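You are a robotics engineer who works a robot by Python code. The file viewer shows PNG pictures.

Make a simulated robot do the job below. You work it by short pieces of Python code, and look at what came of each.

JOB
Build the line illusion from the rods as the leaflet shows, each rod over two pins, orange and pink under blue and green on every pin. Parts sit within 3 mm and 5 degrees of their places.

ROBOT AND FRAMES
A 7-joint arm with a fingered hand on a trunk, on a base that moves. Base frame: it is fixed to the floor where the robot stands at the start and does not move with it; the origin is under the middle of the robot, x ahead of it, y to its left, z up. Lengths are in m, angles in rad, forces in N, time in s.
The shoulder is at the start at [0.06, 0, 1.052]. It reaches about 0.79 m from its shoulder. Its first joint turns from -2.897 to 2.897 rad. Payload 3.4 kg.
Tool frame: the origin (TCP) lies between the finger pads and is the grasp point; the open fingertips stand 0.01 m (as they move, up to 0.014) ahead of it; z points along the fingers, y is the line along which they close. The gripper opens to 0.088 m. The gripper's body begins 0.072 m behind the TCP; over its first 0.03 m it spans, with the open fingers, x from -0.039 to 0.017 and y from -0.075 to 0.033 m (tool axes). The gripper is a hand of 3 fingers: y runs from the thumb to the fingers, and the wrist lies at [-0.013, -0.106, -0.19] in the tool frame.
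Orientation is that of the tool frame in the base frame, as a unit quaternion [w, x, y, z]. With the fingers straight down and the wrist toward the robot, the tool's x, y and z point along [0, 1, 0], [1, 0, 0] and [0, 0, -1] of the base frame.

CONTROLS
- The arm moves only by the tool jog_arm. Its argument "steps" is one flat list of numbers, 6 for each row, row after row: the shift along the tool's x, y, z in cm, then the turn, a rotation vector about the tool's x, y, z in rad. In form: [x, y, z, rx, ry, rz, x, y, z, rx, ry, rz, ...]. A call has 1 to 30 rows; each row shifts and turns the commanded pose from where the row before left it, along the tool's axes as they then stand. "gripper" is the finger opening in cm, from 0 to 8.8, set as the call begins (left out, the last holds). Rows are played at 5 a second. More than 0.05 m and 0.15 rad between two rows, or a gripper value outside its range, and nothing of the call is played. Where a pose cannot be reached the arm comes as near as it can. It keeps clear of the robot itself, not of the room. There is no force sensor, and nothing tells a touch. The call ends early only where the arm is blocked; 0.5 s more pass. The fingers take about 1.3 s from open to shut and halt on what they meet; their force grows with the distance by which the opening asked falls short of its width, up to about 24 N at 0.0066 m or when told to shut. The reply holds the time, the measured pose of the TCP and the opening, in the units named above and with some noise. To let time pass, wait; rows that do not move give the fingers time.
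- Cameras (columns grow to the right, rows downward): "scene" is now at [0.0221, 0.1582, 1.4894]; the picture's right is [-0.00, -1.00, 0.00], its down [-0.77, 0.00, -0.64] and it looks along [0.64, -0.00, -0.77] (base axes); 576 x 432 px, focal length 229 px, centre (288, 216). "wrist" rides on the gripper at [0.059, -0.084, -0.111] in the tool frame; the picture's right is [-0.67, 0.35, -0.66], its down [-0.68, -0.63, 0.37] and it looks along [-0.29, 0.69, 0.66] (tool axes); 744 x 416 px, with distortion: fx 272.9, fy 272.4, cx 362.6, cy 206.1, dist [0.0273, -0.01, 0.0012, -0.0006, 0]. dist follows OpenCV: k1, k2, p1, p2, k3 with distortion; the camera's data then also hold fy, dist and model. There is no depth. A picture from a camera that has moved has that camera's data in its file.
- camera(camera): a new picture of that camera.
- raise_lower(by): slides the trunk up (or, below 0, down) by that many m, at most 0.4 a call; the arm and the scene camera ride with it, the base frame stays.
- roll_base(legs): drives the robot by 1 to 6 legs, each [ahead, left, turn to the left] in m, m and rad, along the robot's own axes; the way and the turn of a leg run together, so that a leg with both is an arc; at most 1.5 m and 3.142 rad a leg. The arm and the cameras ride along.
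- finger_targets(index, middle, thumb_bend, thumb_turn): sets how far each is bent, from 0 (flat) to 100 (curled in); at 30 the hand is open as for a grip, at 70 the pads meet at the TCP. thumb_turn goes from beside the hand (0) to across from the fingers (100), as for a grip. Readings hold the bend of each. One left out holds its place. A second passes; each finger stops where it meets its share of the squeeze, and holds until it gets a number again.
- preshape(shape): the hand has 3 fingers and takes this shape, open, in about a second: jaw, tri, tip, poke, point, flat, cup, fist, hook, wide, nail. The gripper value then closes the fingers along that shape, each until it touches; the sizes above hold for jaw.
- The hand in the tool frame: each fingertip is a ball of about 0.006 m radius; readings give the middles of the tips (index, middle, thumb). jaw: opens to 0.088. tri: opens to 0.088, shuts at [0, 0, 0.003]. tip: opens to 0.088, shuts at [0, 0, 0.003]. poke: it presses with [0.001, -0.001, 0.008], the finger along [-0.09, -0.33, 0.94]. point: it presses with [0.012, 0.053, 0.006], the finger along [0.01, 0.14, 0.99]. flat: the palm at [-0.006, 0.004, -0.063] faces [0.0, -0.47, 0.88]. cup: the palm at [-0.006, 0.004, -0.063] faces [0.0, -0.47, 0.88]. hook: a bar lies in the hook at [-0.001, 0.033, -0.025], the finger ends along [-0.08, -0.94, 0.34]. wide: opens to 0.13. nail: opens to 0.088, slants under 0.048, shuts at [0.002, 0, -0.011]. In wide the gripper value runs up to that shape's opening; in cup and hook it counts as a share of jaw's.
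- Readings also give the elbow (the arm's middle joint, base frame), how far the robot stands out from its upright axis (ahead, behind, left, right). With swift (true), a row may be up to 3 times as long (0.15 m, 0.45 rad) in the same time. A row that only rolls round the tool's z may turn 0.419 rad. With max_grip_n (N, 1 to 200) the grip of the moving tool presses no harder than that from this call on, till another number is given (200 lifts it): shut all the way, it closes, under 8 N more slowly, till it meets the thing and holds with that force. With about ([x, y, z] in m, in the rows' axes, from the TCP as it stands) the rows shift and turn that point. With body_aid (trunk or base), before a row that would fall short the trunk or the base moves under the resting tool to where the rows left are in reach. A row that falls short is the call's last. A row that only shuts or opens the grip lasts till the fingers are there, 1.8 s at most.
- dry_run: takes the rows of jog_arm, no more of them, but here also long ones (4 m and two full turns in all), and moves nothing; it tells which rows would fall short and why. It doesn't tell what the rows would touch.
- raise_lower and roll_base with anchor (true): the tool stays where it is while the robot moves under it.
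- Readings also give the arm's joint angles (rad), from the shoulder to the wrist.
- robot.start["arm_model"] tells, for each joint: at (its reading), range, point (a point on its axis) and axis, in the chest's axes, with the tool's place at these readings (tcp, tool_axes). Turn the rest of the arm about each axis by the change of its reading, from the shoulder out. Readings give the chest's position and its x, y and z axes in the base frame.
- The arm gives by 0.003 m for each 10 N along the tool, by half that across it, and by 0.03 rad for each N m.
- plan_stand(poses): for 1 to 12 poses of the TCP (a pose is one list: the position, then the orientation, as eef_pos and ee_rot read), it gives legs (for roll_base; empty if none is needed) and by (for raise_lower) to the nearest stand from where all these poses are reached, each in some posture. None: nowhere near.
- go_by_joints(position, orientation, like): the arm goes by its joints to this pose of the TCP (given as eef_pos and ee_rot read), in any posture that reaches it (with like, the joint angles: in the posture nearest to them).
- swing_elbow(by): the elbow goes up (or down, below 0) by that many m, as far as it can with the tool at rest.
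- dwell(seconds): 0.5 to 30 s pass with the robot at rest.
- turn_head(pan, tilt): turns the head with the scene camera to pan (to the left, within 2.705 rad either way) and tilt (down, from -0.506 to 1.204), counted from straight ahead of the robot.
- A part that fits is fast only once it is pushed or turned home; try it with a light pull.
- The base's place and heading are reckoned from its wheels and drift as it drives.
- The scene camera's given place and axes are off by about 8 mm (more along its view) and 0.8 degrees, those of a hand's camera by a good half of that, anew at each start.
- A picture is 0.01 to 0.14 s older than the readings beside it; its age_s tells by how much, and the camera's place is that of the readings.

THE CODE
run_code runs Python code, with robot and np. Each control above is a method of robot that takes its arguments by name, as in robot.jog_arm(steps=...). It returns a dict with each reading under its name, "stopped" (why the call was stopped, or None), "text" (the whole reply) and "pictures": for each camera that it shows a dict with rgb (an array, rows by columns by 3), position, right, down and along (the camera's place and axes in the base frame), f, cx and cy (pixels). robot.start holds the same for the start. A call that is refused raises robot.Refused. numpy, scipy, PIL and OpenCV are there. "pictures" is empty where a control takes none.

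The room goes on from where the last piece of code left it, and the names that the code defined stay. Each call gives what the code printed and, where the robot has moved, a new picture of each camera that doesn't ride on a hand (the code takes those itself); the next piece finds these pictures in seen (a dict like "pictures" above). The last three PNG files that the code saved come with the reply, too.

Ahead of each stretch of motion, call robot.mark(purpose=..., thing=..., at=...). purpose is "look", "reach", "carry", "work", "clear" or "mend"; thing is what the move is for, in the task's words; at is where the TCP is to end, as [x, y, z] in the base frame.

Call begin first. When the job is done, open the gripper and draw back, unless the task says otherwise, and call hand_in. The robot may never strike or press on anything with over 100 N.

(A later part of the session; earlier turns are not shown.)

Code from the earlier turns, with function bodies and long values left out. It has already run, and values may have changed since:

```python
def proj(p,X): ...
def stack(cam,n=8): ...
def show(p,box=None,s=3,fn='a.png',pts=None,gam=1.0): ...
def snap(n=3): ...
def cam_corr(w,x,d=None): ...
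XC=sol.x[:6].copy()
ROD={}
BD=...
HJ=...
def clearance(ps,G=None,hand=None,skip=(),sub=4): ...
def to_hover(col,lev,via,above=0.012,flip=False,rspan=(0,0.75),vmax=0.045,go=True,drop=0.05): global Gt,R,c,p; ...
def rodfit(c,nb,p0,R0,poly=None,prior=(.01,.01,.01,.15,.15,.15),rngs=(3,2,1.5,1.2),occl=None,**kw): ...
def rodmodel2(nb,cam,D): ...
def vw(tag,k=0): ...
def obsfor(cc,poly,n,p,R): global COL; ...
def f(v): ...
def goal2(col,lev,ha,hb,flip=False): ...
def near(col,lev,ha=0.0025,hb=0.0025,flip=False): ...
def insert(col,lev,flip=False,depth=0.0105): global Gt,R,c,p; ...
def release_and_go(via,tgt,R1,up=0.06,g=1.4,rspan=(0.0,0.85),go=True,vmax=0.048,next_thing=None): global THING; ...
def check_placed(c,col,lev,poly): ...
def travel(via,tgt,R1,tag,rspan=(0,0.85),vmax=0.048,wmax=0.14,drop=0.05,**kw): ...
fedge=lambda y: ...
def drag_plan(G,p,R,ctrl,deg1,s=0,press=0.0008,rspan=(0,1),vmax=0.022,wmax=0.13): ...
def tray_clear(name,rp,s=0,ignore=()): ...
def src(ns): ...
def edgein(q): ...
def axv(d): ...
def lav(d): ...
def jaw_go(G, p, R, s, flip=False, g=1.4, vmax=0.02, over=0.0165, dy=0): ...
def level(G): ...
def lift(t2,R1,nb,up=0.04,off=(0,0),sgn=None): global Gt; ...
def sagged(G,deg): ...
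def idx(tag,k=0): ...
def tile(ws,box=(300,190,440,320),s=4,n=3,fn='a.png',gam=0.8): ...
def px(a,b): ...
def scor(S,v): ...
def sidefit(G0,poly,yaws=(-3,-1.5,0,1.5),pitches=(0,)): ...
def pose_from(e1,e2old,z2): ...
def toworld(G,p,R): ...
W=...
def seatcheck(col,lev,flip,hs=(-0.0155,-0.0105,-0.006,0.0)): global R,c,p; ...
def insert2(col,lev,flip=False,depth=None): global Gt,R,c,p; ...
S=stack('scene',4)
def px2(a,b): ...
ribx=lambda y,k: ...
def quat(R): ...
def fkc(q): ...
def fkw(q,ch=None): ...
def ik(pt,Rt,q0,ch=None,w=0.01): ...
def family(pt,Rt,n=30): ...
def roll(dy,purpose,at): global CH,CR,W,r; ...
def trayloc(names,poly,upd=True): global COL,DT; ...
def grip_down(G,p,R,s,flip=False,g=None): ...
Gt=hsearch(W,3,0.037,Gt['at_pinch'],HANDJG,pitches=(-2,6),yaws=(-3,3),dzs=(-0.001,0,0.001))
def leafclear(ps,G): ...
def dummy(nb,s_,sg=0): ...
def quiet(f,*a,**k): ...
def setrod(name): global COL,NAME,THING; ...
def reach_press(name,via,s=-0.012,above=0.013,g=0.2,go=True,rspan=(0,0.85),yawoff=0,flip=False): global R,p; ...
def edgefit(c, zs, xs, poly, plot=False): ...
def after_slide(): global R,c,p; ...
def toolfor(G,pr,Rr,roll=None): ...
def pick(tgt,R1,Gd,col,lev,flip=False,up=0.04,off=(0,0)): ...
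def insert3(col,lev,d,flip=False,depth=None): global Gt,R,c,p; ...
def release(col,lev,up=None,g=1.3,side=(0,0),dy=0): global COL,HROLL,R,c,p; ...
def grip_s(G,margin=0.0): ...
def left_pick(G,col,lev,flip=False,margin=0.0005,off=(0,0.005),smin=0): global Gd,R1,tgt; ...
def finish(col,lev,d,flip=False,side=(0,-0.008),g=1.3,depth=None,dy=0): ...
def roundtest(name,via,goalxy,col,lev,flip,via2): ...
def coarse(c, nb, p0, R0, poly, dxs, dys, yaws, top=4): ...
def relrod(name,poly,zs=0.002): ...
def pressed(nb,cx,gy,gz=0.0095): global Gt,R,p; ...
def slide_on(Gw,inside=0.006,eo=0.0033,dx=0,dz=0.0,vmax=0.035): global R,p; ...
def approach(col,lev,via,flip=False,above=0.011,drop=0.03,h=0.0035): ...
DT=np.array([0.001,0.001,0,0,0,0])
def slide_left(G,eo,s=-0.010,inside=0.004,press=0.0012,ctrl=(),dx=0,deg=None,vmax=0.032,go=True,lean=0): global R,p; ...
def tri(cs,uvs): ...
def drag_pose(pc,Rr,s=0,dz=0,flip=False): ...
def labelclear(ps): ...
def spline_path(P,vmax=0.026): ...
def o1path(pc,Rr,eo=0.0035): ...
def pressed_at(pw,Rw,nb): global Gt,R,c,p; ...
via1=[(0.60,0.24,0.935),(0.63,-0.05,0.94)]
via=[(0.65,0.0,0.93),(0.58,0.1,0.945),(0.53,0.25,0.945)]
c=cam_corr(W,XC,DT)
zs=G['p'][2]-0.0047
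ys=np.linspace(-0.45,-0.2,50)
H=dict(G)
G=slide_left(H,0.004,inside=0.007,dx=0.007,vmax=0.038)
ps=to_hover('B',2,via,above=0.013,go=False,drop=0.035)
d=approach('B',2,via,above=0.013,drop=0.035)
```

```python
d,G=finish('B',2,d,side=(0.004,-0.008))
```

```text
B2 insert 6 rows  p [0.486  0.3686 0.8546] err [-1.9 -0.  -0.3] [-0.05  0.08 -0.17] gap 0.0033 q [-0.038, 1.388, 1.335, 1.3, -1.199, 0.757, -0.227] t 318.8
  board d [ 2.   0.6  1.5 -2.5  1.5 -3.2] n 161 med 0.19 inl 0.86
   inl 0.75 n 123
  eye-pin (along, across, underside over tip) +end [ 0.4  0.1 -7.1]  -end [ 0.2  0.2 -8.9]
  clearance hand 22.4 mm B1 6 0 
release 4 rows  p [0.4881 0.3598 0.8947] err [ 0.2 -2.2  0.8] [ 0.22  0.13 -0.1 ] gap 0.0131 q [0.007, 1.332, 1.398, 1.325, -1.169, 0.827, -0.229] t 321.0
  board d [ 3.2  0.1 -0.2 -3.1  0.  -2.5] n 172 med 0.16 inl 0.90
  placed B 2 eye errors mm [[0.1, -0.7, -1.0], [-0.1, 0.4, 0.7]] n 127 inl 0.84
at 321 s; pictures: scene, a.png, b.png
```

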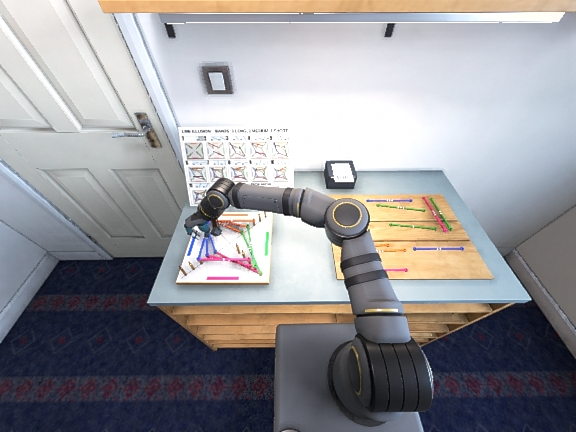

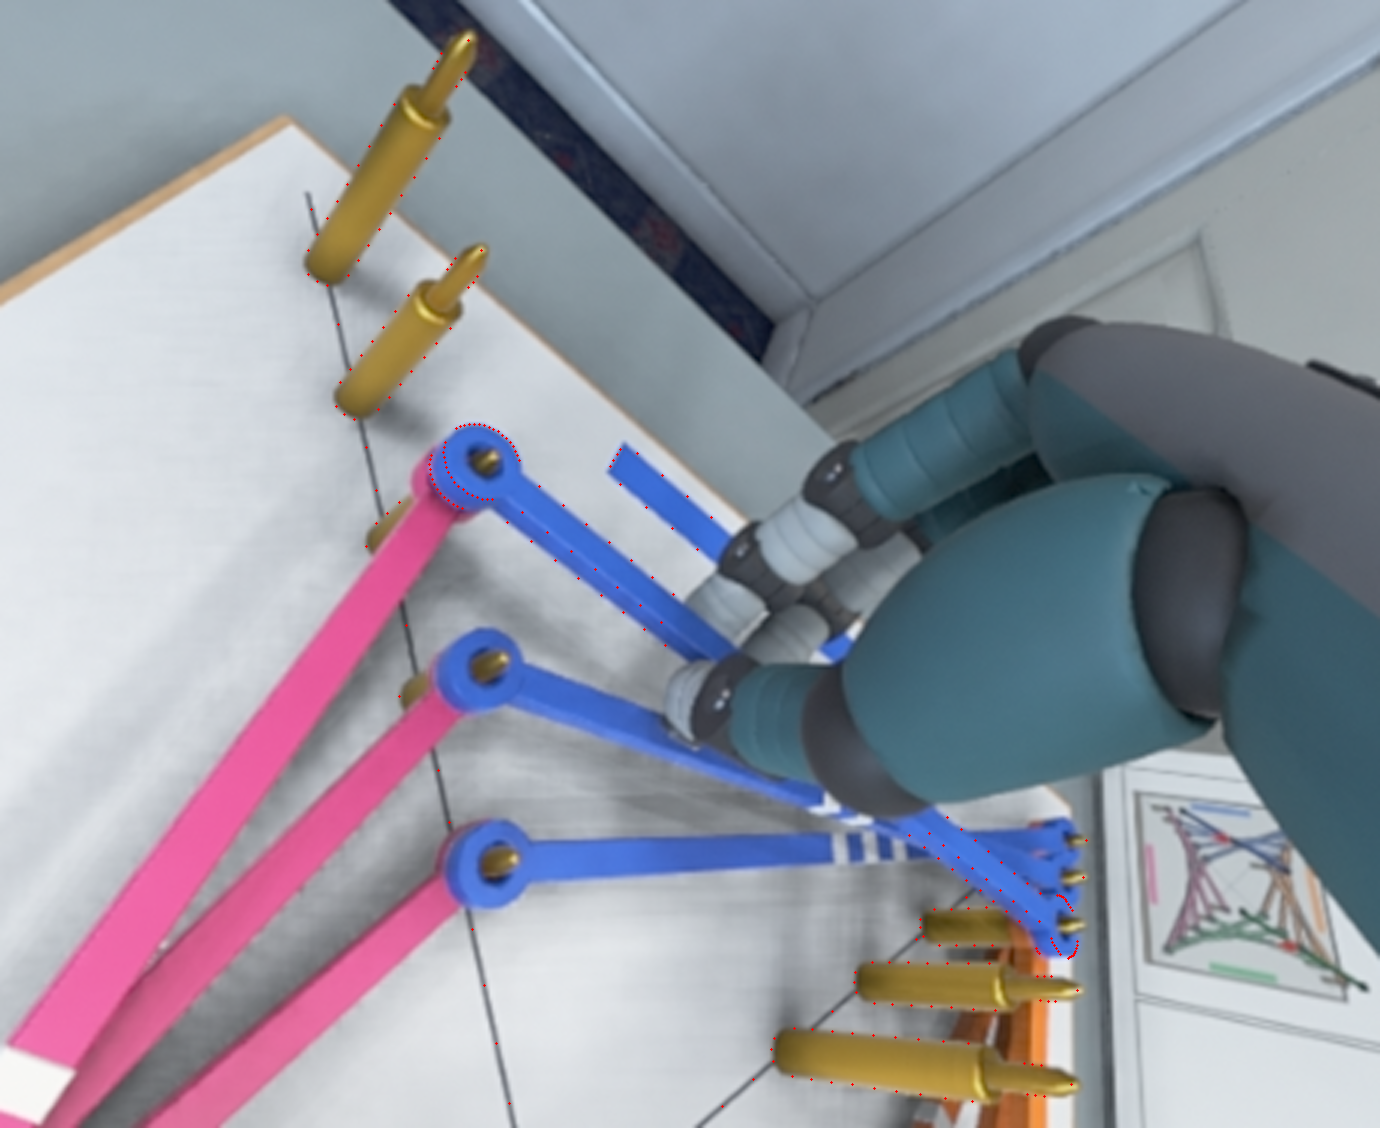

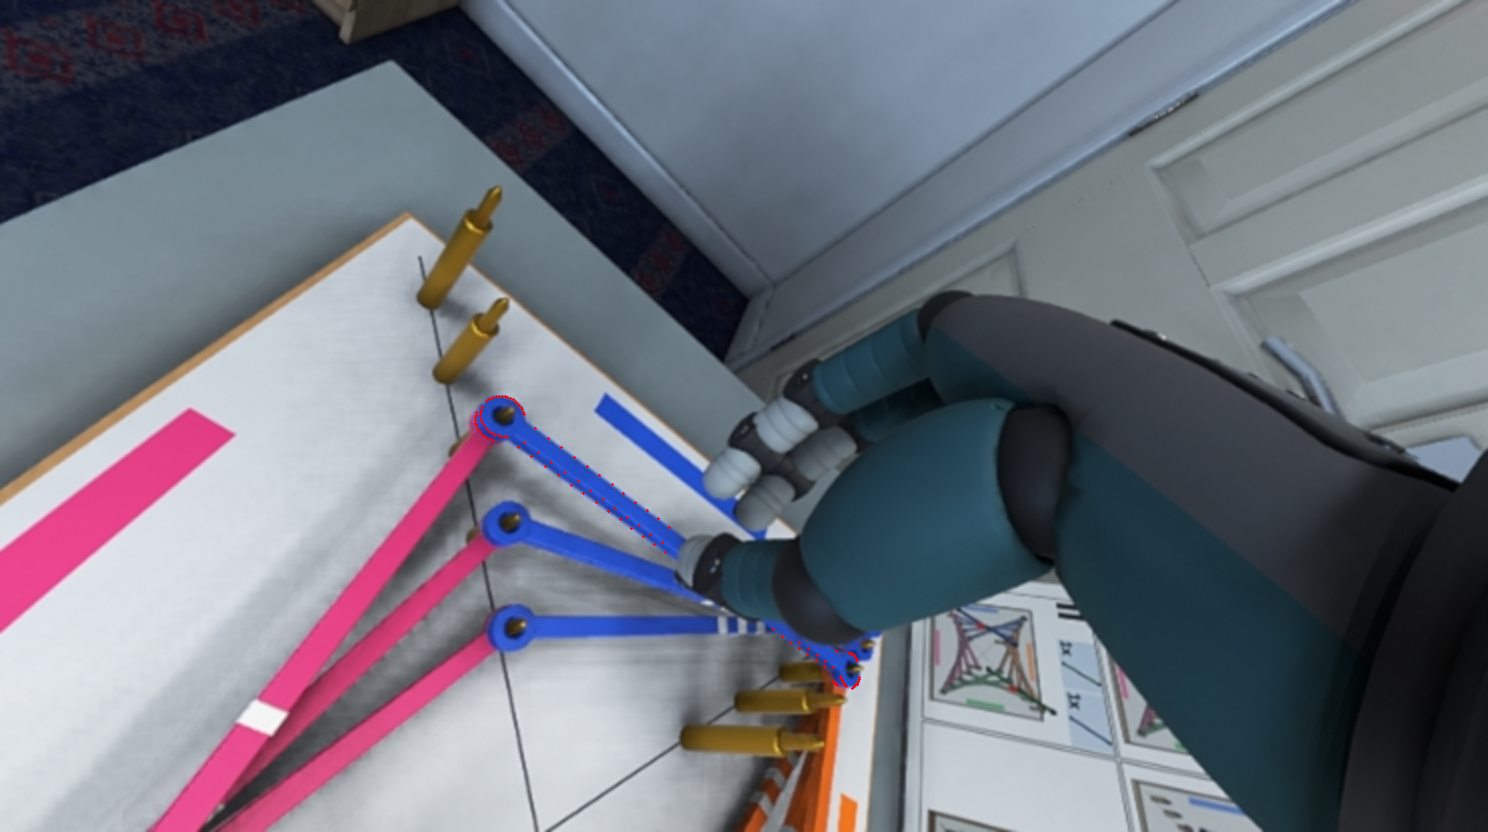

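```python
import inspect
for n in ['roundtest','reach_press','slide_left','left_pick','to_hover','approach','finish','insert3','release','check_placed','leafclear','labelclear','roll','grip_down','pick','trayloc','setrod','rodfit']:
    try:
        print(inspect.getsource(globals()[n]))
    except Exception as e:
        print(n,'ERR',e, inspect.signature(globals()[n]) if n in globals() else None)
print(ROD)
```

```text
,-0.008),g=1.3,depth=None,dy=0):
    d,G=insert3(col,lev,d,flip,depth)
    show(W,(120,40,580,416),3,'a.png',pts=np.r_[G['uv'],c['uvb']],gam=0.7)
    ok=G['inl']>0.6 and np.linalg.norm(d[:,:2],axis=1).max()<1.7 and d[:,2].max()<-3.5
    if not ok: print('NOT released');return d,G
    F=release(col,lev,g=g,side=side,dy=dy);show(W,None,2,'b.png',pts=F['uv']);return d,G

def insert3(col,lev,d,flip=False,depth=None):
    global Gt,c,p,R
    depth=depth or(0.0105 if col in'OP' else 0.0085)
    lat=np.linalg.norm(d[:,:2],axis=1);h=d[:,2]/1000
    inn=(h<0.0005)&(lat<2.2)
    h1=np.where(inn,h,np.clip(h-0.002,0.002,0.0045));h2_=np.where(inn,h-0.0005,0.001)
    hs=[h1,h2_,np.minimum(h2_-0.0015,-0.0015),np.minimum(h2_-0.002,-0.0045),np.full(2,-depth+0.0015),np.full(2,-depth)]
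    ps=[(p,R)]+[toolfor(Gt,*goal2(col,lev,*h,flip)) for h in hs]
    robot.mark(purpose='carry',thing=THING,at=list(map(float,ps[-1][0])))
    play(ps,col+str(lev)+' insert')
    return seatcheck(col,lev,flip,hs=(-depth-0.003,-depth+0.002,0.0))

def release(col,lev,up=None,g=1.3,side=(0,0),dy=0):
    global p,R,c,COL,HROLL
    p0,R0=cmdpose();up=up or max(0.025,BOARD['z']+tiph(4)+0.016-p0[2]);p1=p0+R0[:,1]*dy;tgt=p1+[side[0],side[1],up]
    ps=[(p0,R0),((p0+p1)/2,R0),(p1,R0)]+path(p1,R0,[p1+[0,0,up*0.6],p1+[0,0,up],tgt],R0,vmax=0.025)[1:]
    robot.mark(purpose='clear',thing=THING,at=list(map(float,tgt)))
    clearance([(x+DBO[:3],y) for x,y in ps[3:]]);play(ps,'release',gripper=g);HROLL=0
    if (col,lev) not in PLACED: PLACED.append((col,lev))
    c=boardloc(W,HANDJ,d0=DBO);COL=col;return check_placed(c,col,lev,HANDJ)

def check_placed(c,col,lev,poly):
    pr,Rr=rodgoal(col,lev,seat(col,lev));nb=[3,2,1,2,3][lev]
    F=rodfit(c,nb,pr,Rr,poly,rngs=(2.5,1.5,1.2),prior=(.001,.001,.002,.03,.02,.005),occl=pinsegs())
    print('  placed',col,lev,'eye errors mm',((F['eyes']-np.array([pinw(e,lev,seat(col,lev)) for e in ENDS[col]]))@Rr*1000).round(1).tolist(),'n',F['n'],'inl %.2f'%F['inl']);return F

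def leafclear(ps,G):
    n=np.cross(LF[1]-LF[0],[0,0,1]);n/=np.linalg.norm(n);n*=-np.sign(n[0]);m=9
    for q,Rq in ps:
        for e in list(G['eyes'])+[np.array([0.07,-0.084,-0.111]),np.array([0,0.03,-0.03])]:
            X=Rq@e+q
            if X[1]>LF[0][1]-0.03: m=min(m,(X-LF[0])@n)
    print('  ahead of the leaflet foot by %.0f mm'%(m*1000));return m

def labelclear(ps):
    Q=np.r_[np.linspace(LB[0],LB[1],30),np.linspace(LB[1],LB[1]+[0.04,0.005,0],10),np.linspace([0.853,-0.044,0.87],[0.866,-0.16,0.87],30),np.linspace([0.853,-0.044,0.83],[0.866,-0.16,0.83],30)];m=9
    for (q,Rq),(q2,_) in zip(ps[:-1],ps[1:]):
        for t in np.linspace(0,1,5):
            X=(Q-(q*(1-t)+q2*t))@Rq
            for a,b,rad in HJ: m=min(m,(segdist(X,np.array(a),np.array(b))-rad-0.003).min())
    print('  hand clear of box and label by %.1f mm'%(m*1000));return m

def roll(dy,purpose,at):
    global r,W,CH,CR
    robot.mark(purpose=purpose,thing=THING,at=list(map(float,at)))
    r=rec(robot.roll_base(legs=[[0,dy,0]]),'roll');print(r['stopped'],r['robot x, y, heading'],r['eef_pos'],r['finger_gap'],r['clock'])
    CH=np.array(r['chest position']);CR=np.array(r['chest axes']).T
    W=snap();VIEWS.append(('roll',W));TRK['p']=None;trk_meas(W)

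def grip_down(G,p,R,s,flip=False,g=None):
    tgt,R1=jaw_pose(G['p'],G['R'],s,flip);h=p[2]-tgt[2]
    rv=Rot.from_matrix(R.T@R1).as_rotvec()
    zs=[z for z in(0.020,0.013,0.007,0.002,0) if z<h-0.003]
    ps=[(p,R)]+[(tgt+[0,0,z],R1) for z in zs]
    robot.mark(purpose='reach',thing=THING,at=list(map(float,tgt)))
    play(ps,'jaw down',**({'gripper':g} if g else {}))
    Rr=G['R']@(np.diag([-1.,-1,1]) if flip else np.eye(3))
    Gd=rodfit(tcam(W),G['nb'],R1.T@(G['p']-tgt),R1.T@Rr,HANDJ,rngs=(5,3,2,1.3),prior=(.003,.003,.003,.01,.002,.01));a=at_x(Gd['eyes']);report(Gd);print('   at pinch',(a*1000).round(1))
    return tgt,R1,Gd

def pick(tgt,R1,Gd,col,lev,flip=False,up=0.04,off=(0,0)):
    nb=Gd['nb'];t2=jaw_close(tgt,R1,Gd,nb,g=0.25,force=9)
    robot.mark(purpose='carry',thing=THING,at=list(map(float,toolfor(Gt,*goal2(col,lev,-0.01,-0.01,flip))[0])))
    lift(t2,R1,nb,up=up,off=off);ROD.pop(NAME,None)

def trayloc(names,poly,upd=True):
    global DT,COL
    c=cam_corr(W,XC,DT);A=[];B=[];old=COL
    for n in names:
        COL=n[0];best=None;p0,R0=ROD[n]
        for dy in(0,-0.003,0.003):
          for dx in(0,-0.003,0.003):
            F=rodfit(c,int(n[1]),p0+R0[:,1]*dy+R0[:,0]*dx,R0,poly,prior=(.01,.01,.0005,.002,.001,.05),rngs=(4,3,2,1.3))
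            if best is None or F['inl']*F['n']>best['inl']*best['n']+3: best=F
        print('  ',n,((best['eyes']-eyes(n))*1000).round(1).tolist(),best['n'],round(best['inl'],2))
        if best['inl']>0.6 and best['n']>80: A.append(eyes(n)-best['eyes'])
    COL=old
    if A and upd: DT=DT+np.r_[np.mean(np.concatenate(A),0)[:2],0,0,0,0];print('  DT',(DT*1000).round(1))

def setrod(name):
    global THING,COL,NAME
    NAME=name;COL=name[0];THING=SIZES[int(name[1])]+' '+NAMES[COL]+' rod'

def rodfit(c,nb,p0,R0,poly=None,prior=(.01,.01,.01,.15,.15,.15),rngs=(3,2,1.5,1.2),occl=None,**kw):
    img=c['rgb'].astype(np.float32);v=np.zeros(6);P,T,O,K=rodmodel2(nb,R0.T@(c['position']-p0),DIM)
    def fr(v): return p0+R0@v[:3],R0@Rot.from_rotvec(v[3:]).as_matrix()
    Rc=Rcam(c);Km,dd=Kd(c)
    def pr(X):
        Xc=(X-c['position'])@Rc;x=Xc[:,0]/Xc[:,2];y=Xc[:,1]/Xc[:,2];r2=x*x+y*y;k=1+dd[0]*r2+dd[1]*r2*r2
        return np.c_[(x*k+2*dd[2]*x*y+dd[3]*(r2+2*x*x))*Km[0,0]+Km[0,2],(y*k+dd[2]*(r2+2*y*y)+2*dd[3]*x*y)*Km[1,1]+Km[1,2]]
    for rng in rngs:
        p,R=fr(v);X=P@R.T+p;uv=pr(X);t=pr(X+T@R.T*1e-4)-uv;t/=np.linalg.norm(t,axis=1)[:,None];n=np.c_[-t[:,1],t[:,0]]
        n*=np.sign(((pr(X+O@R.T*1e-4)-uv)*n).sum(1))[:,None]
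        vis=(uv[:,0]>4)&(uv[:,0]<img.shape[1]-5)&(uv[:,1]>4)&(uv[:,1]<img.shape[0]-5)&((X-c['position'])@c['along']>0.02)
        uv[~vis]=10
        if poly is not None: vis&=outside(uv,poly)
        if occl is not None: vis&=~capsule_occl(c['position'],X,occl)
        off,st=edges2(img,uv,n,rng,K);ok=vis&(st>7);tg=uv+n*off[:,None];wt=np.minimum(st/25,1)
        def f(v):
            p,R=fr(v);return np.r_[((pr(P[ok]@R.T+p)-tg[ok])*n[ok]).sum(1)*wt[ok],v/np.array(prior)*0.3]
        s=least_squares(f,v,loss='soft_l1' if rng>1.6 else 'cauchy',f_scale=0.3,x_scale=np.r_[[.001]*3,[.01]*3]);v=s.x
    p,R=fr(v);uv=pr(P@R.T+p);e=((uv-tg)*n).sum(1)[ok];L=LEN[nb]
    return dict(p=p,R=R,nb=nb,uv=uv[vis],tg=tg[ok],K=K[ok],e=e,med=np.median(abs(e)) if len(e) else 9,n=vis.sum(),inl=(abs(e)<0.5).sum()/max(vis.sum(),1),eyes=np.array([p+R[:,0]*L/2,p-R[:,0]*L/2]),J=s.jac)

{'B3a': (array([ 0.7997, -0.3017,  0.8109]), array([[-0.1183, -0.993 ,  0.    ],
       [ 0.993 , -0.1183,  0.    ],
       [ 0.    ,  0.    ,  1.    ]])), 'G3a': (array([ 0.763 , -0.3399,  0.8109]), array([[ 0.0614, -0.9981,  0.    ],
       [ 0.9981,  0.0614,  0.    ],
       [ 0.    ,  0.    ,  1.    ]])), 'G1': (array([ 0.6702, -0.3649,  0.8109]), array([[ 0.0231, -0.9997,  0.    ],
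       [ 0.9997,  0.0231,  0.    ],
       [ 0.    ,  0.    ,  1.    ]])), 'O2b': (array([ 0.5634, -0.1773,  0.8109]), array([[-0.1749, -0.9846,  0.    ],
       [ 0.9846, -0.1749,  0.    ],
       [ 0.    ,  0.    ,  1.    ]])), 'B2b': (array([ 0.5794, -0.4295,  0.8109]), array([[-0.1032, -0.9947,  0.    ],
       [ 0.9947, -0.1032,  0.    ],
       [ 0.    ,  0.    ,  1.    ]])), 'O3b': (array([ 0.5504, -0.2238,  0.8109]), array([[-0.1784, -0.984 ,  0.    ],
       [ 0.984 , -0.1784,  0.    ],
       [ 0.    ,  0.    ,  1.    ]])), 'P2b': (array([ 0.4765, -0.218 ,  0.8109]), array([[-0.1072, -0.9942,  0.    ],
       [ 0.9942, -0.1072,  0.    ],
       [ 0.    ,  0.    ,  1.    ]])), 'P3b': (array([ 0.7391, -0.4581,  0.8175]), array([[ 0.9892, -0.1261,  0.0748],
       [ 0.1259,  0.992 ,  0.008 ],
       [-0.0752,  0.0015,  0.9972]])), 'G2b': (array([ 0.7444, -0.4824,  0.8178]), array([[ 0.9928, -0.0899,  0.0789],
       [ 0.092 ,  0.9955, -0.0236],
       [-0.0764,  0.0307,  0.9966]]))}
at 321 s; pictures: none, as the robot has not moved
```

```python
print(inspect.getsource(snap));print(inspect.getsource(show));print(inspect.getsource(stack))
S=snap('scene') if 'cam' in inspect.signature(snap).parameters or len(inspect.signature(snap).parameters)>0 else None
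show(S,None,2,'a.png')
```

```text
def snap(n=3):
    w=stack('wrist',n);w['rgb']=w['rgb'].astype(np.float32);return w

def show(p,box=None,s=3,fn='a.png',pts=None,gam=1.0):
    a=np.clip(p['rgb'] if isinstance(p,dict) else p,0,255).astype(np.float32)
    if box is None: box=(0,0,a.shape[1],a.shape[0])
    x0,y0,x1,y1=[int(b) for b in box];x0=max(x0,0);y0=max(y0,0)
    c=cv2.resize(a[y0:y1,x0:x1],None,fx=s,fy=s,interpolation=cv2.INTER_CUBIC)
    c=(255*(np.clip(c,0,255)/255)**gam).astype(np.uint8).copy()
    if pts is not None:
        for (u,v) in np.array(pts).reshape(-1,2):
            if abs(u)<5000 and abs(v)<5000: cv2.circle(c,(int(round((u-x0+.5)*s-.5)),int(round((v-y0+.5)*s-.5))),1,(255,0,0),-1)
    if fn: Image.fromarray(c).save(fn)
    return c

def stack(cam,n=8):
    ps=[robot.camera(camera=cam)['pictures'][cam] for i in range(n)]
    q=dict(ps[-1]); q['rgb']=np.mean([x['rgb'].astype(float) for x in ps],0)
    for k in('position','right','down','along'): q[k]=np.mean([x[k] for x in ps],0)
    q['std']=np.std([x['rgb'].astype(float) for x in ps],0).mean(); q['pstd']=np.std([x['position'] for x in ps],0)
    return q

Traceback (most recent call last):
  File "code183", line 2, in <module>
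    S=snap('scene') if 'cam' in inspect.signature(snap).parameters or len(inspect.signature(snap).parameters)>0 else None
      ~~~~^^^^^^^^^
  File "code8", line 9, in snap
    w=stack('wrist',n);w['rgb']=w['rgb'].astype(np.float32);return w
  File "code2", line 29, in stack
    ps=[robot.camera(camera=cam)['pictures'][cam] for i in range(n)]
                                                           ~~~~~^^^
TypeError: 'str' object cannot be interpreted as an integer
at 321 s; pictures: none, as the robot has not moved
```

```python
S=stack('scene',4);show(S,None,2,'a.png')
via1=[(0.55,0.25,0.935),(0.66,-0.05,0.94)];via=[(0.65,0.0,0.93),(0.58,0.1,0.945),(0.53,0.25,0.945)]
roundtest('G1',via1,(0.645,-0.063),'G',2,False,via)
```

```text
  clearance hand 31.2 mm B2 0 0 
23 every row is in reach
fingertips at the last pose, as now bent (base frame): [[0.688, -0.373, 0.83], [0.688, -0.387, 0.83], [0.663, -0.378, 0.831]]
18 every row is in reach
fingertips at the last pose, as now bent (base frame): [[0.502, 0.224, 0.85], [0.516, 0.225, 0.851], [0.51, 0.2, 0.851]]
at 321 s; pictures: scene, a.png
```

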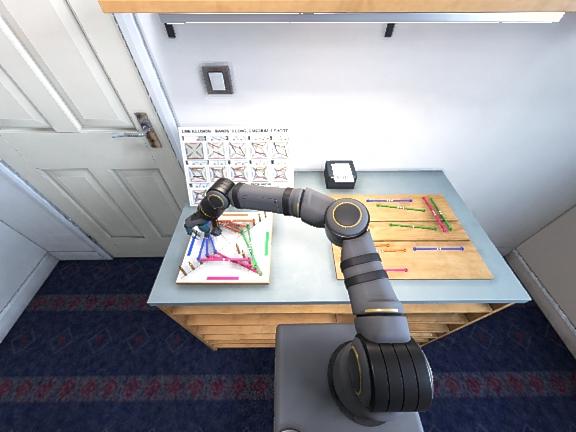

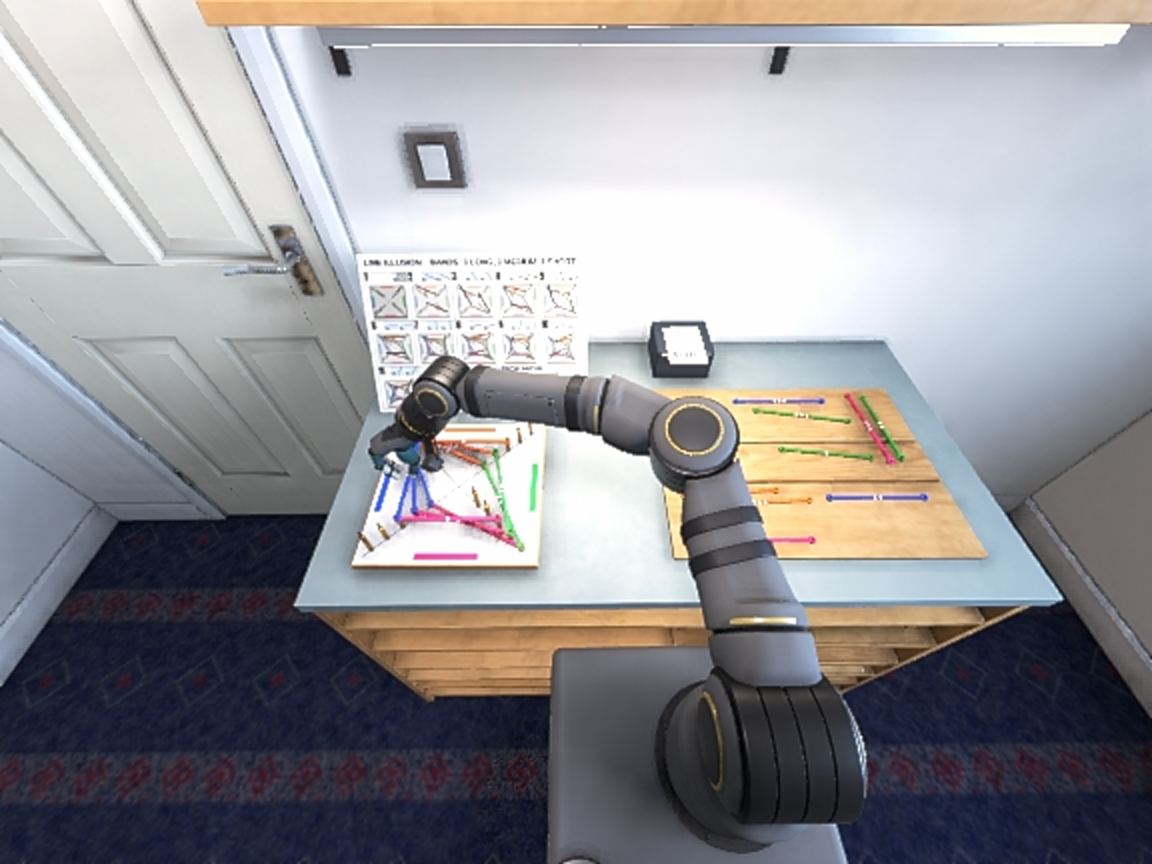

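```python
G=reach_press('G1',via1,s=-0.010,above=0.012)
c=cam_corr(W,XC,DT);ys=np.linspace(-0.5,-0.07,40)
show(W,None,2,'a.png',pts=np.r_[G['uv'],proj(c,np.c_[ribx(ys,1),ys,np.full(40,0.809)]),proj(c,np.c_[ribx(ys,0),ys,np.full(40,0.809)])])
ps,rp=slide_left(G,0.004,inside=0.007,dx=-0.045,vmax=0.038,go=False);print(rp[-1][0])
```

```text
clearance hand 31.2 mm B2 0 0 
G1 hover 22 rows  p [ 0.6748 -0.3755  0.8326] err [ 0.3  0.5 -0.3] [ 0.06 -0.07  0.01] gap 0.0045 q [1.391, 1.311, 1.175, 1.346, -1.204, 0.614, -0.014] t 326.5
   G1 off map [-0.7  1.6  0.6] n 195 inl 0.99
mid [ 669.5  -363.27  811.52] eyes [[671.0, -284.0, 811.6], [668.0, -442.6, 811.5]] yaw 88.89 pitch(+end down) 0.02 roll -1.5 med 0.15 n 195 inl 0.99
  rod clear 15.4 mm of P3b | press point 71.0 mm from O2b
every row is in reach
fingertips at the last pose, as now bent (base frame): [[0.642, -0.067, 0.828], [0.641, -0.081, 0.828], [0.633, -0.072, 0.829]]
[ 0.6304 -0.0604  0.8115]
at 327 s; pictures: scene, a.png
```

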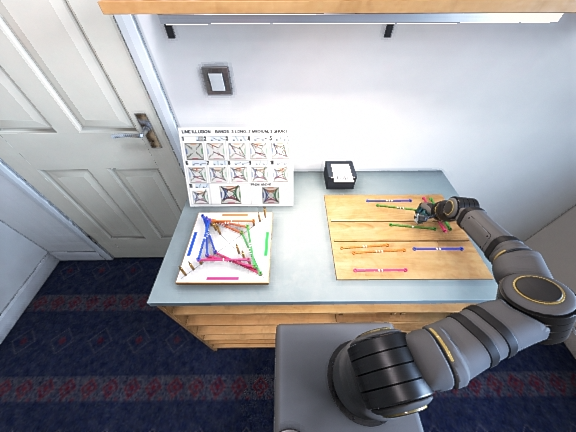

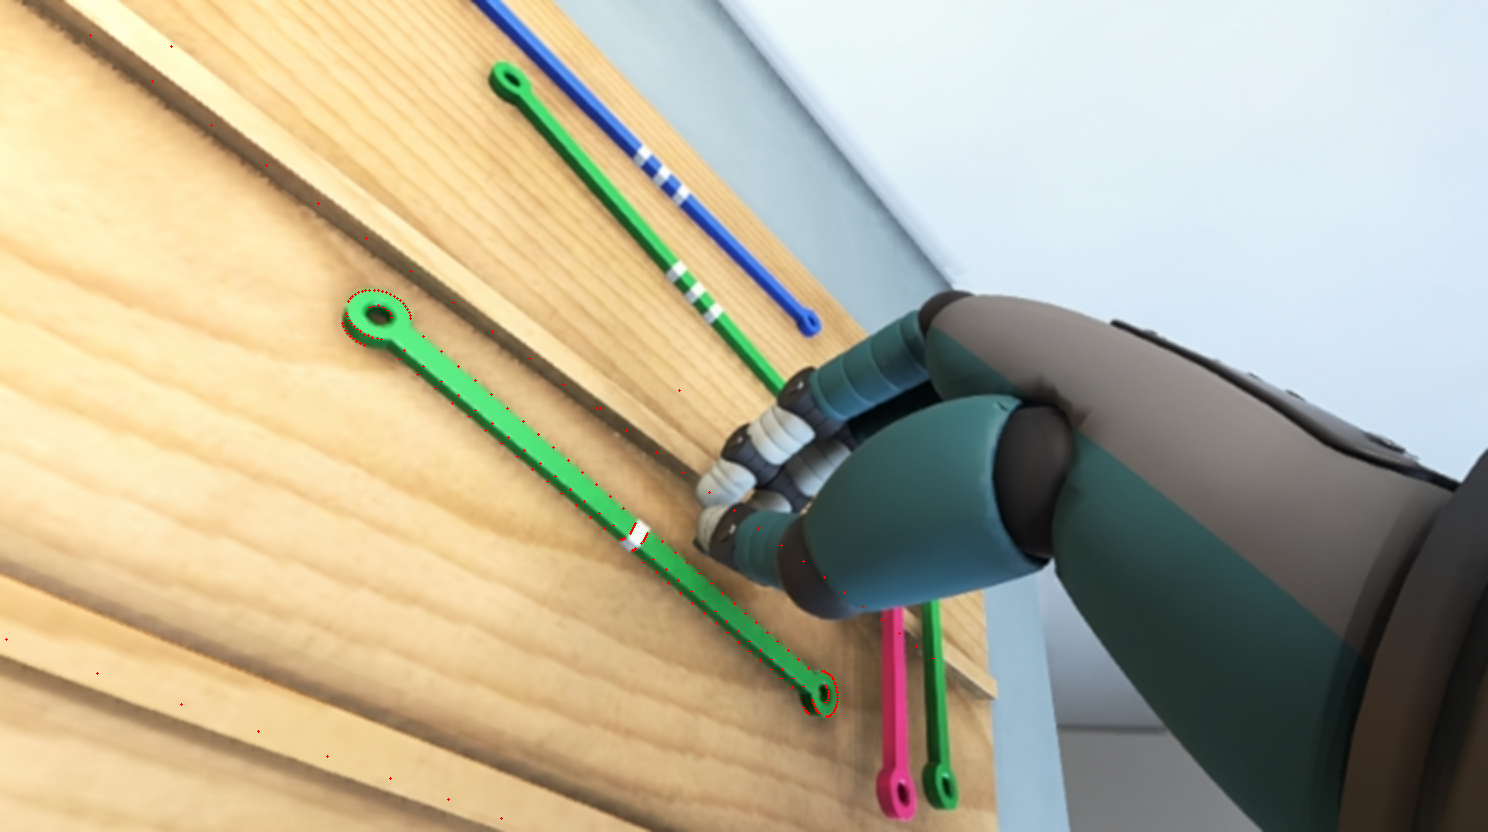

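```python
G=slide_left(G,0.004,inside=0.007,dx=-0.045,vmax=0.038)
```

```text
rod clear 15.4 mm of P3b | press point 71.0 mm from O2b
G1 slide 17 rows  p [ 0.6358 -0.0706  0.8287] err [ 0.1 -0.  -0.6] [ 0.04 -0.16 -0.22] gap 0.0024 q [0.991, 0.969, 1.105, 2.016, -1.944, 0.681, 1.454] t 330.6
   G1 off map [-5.7 -1.6 -0.2] n 194 inl 0.95
   edge offset 4.2 mm, n 37, spread 0.2
mid [624.74 -62.07 810.72] eyes [[626.6, 17.2, 810.8], [622.9, -141.3, 810.7]] yaw 88.64 pitch(+end down) 0.02 roll -1.3 med 0.14 n 194 inl 0.95
   middle inside the edge by 8.2 mm
at 331 s; pictures: scene, a.png
```

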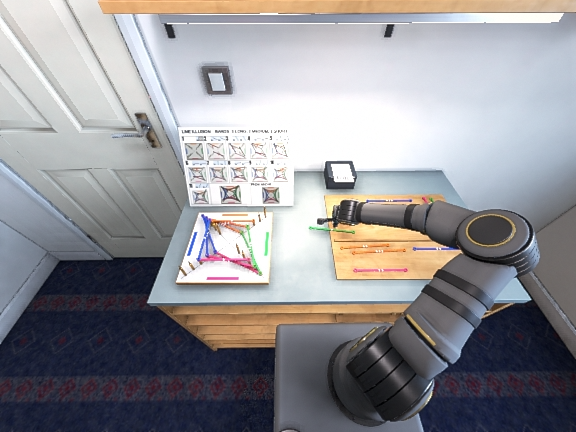

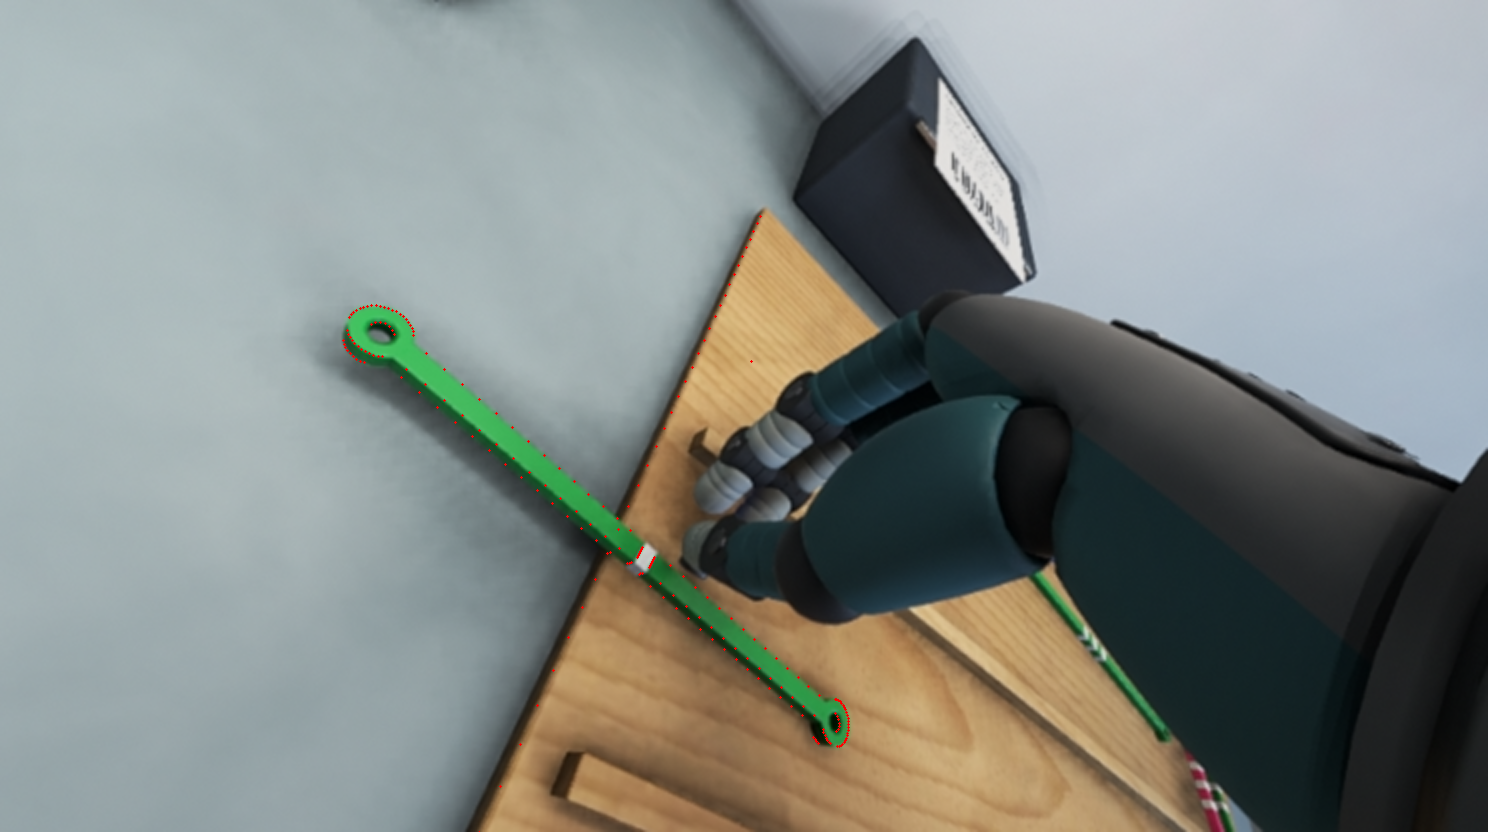

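```python
s_=grip_s(G,0.0005);print('s',s_)
for sg in(0,4):
    H=dummy(1,s_,sg);a=toolfor(H,*goal2('G',2,0.003,0.003));b=toolfor(H,*goal2('G',2,-0.0085,-0.0085));clearance([a,b])
left_pick(G,'G',2)
ps=to_hover('G',2,via,above=0.013,go=False,drop=0.035);leafclear(ps,Gt)
show(W,None,2,'a.png',pts=Gt['uv'])
```

```text
s 0.02798575769763479
  clearance hand 2.0 mm G1 6 0 
  clearance hand 2.0 mm G1 6 0 
jaw down 5 rows  p [ 0.6235 -0.0375  0.8129] err [-0.7 -3.5  0.6] [ 0.09  0.38 -0.04] gap 0.0133 q [0.899, 1.005, 1.087, 2.042, -2.032, 0.75, 1.604] t 332.7
   at pinch [0.  0.1 2.4] inl 0.97 145
mid [-26.79   0.15   2.23] eyes [[52.5, 0.1, 2.7], [-106.1, 0.2, 1.8]] yaw -0.05 pitch(+end down) 0.32 roll 1.1 med 0.12 n 145 inl 0.97
close 4 rows  p [ 0.6214 -0.0377  0.8124] err [-1.8 -3.6  0.9] [ 0.11  0.32 -0.01] gap 0.0047 q [0.899, 1.005, 1.086, 2.046, -2.037, 0.75, 1.609] t 334.1
mid [-26.31   2.89   0.41] eyes [[52.9, 1.3, 3.2], [-105.5, 4.5, -2.3]] yaw -1.16 pitch(+end down) 1.99 roll -2.5 med 0.14 n 148 inl 0.97
    at pinch [0.  2.4 1.3]
lift 4 rows  p [ 0.6213 -0.0322  0.851 ] err [-1.8 -3.1 -0.5] [ 0.11  0.4  -0.05] gap 0.0047 q [0.935, 0.906, 1.168, 2.056, -1.873, 0.747, 1.518] t 335.5
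mid [-26.38   3.28   1.72] eyes [[52.8, -1.1, 0.1], [-105.5, 7.7, 3.3]] yaw -3.18 pitch(+end down) -1.14 roll -1.2 med 0.14 n 150 inl 0.97
    at pinch [0.  1.8 1.2]
  clearance hand 18.7 mm SE4 1 19 | rod 12.3 mm (np.str_('NE2'), 19)
  rows 20 yaw 92.7
every row is in reach
fingertips at the last pose, as now bent (base frame): [[0.498, 0.217, 0.872], [0.512, 0.219, 0.872], [0.503, 0.204, 0.873]]
  ahead of the leaflet foot by 62 mm
at 335 s; pictures: scene, a.png
```

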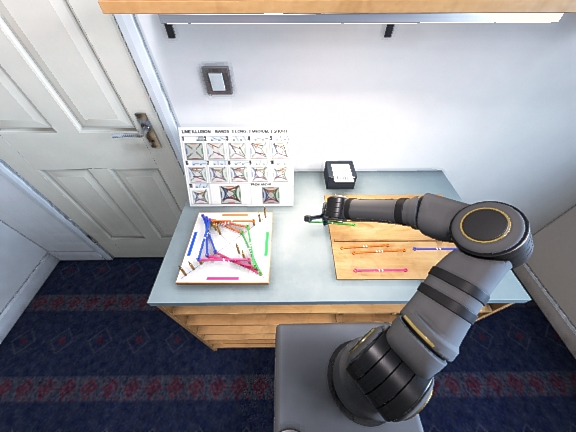

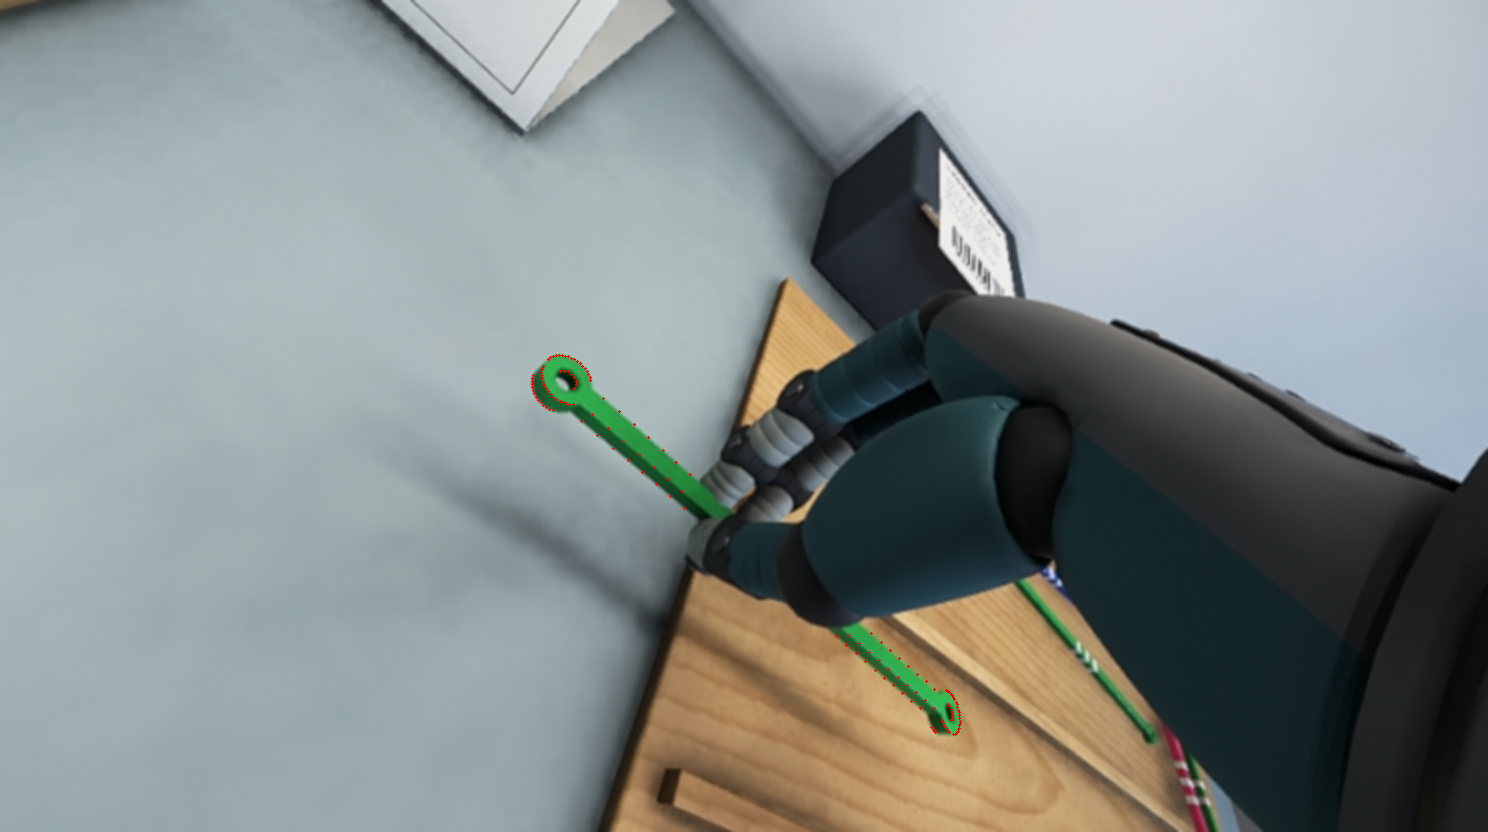

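```python
print(HJ,BD)
for h in(0,-0.004,-0.007,-0.0085):
    b=toolfor(Gt,*goal2('G',2,h,h));print(h,end='');clearance([b,b])
d=approach('G',2,via,False,above=0.013,drop=0.035)
```

```text
[((0.005, 0.008, 0.004), (0.006, 0.014, -0.007), 0.0075), ((0.006, 0.014, -0.007), (0.007, 0.021, -0.026), 0.008), ((0.007, 0.021, -0.026), (0.01, 0.02, -0.07), 0.01), ((-0.009, 0.008, 0.004), (-0.01, 0.014, -0.007), 0.0075), ((-0.01, 0.014, -0.007), (-0.011, 0.021, -0.026), 0.008), ((-0.011, 0.021, -0.026), (-0.014, 0.02, -0.07), 0.01), ((0, -0.008, 0.004), (0, -0.019, -0.013), 0.009), ((0, -0.019, -0.013), (0, -0.026, -0.037), 0.01), ((0, -0.02, -0.05), (0.003, -0.025, -0.08), 0.017), ((-0.01, -0.05, -0.1), (-0.01, 0.005, -0.1), 0.03), ((0.059, -0.08, -0.115), (0.03, -0.09, -0.14), 0.025)] {'h0': np.float64(0.002914814312623474), 'dh': np.float64(0.010393359647875782), 'hp': np.float64(0.015600563875451333), 'rp': np.float64(0.003868693437491885), 'rt': np.float64(0.001931212417257831), 'cone': 0.0035, 's0': np.float64(0.12452598828238046), 's1': np.float64(0.13559411895219947), 'sl': np.float64(0.05011323030843194), 'edge': 0.1418, 'r0': np.float64(0.05602558721520591), 'dr': np.float64(0.027987204422324056)}
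0  clearance hand 9.9 mm G1 6 0 
-0.004  clearance hand 6.2 mm G1 6 0 
-0.007  clearance hand 3.5 mm G1 6 0 
-0.0085  clearance hand 2.3 mm G1 6 0 
  clearance hand 18.7 mm SE4 1 19 | rod 12.3 mm (np.str_('NE2'), 19)
  rows 20 yaw 92.7
G2 hover 20 rows  p [0.5035 0.2101 0.8754] err [ 1.3 -0.6  0.1] [-0.01  0.02  0.08] gap 0.0035 q [0.56, 1.386, 1.482, 1.796, -1.203, 0.822, -0.375] t 340.0
mid [-26.38   2.28   2.06] eyes [[52.9, 3.0, 5.0], [-105.6, 1.6, -0.9]] yaw 0.52 pitch(+end down) 2.12 roll 0.5 med 0.18 n 150 inl 0.87
    at pinch [0.  2.5 3. ]
  board d [ 2.3  0.4  0.9  0.  -0.1 -2.5] n 238 med 0.12 inl 0.98
  eye-pin (along, across, underside over tip) +end [-1.6 -3.2  8.5]  -end [-1.2  7.7 17.4]
G2 near 4 rows  p [0.5021 0.2096 0.8667] err [-2.9 -1.1 -1.7] [ 0.18 -0.02 -0.22] gap 0.0026 q [0.532, 1.447, 1.489, 1.723, -1.131, 0.899, -0.503] t 341.5
mid [-26.42   1.8    1.6 ] eyes [[52.8, 1.3, 4.1], [-105.7, 2.3, -0.9]] yaw -0.39 pitch(+end down) 1.79 roll 1.7 med 0.20 n 151 inl 0.83
    at pinch [0.  1.6 2.4]
  board d [ 1.6  0.   1.4 -0.3 -0.5 -3.1] n 217 med 0.11 inl 0.96
  eye-pin (along, across, underside over tip) +end [1.2 2.9 4.1]  -end [1.1 0.2 3.3]
at 341 s; pictures: scene, a.png
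```

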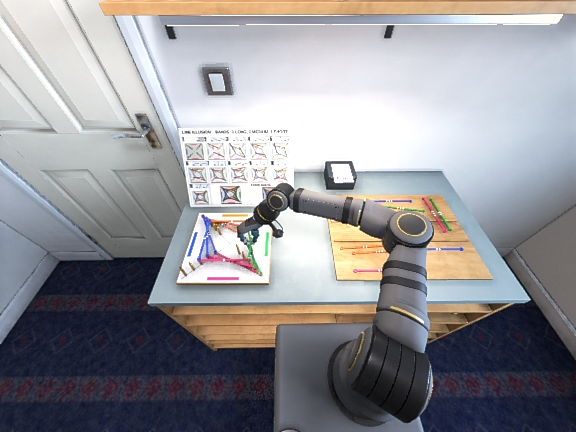

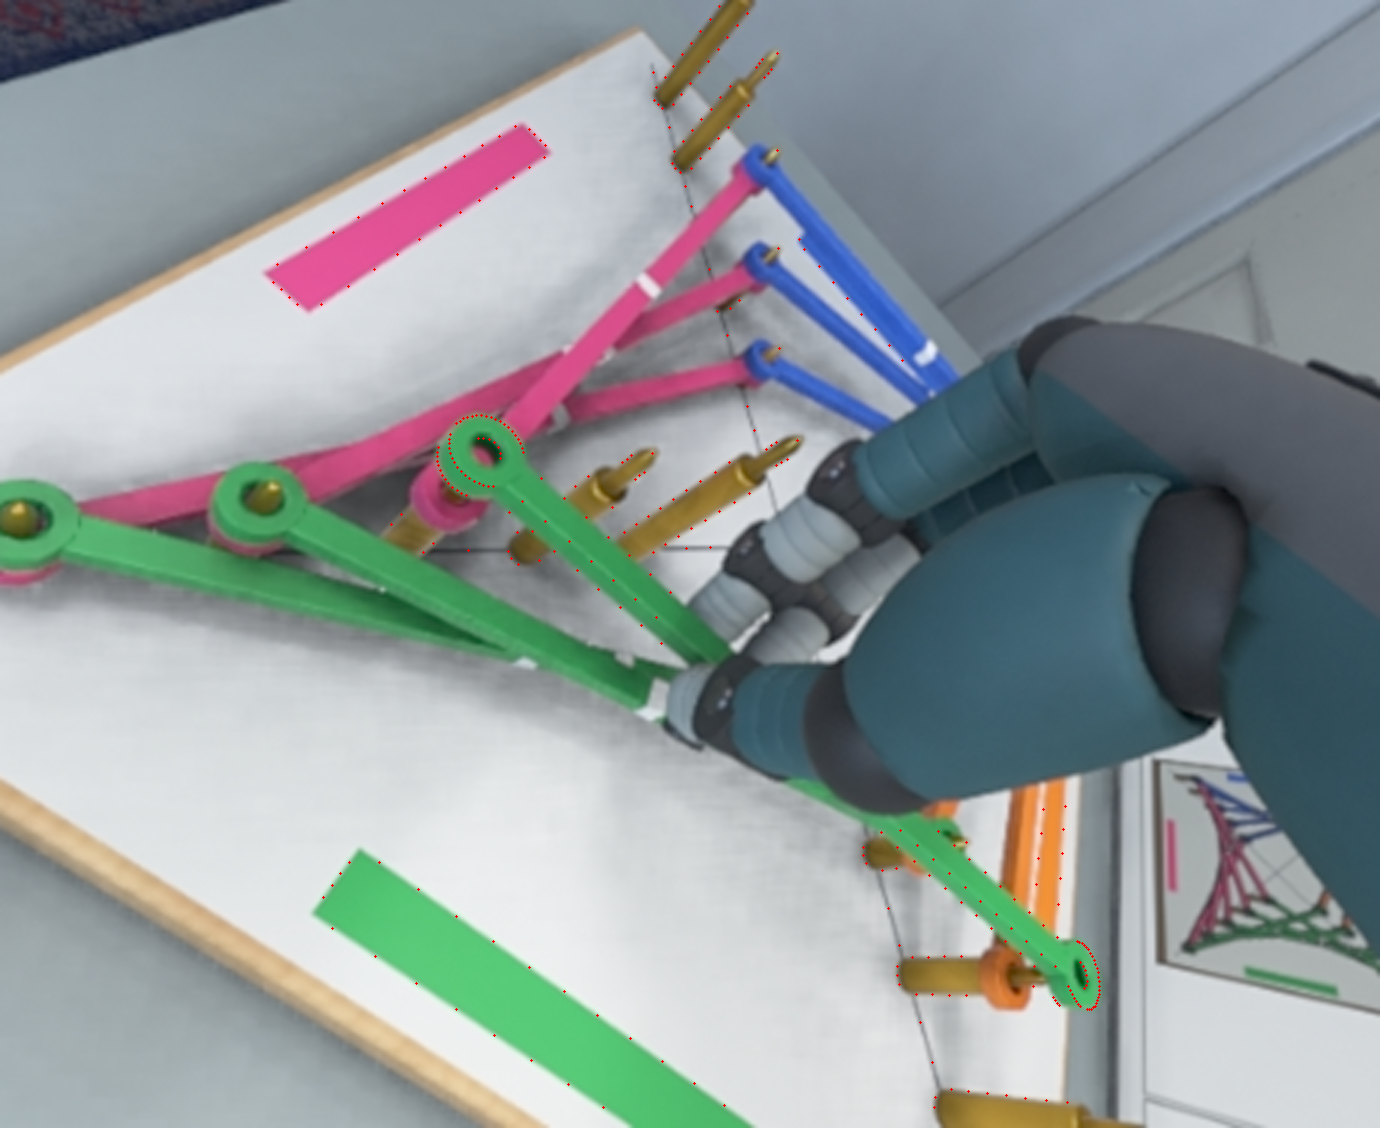

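```python
d,G=finish('G',2,d,side=(0.004,-0.008))
```

```text
G2 insert 6 rows  p [0.503  0.2115 0.8553] err [-1.8 -0.  -0.4] [-0.15  0.03 -0.27] gap 0.0034 q [0.527, 1.457, 1.459, 1.724, -1.154, 0.86, -0.492] t 343.3
  board d [ 2.3  0.2  0.2 -1.2 -1.  -3. ] n 209 med 0.10 inl 0.95
   inl 0.88 n 129
  eye-pin (along, across, underside over tip) +end [-0.4  0.3 -7.5]  -end [-0.6  0.4 -8.8]
  clearance hand 18.0 mm SE4 1 0 
release 4 rows  p [0.5056 0.2051 0.8924] err [-0.7  0.2 -1.5] [-0.06 -0.11 -0.15] gap 0.0135 q [0.557, 1.41, 1.539, 1.723, -1.098, 0.935, -0.492] t 345.5
  board d [ 3.  -0.2  0.7 -1.1 -0.3 -4.1] n 235 med 0.14 inl 0.94
  placed G 2 eye errors mm [[-0.6, -1.7, -2.6], [-0.8, 0.4, 0.8]] n 141 inl 0.84
at 346 s; pictures: scene, a.png, b.png
```

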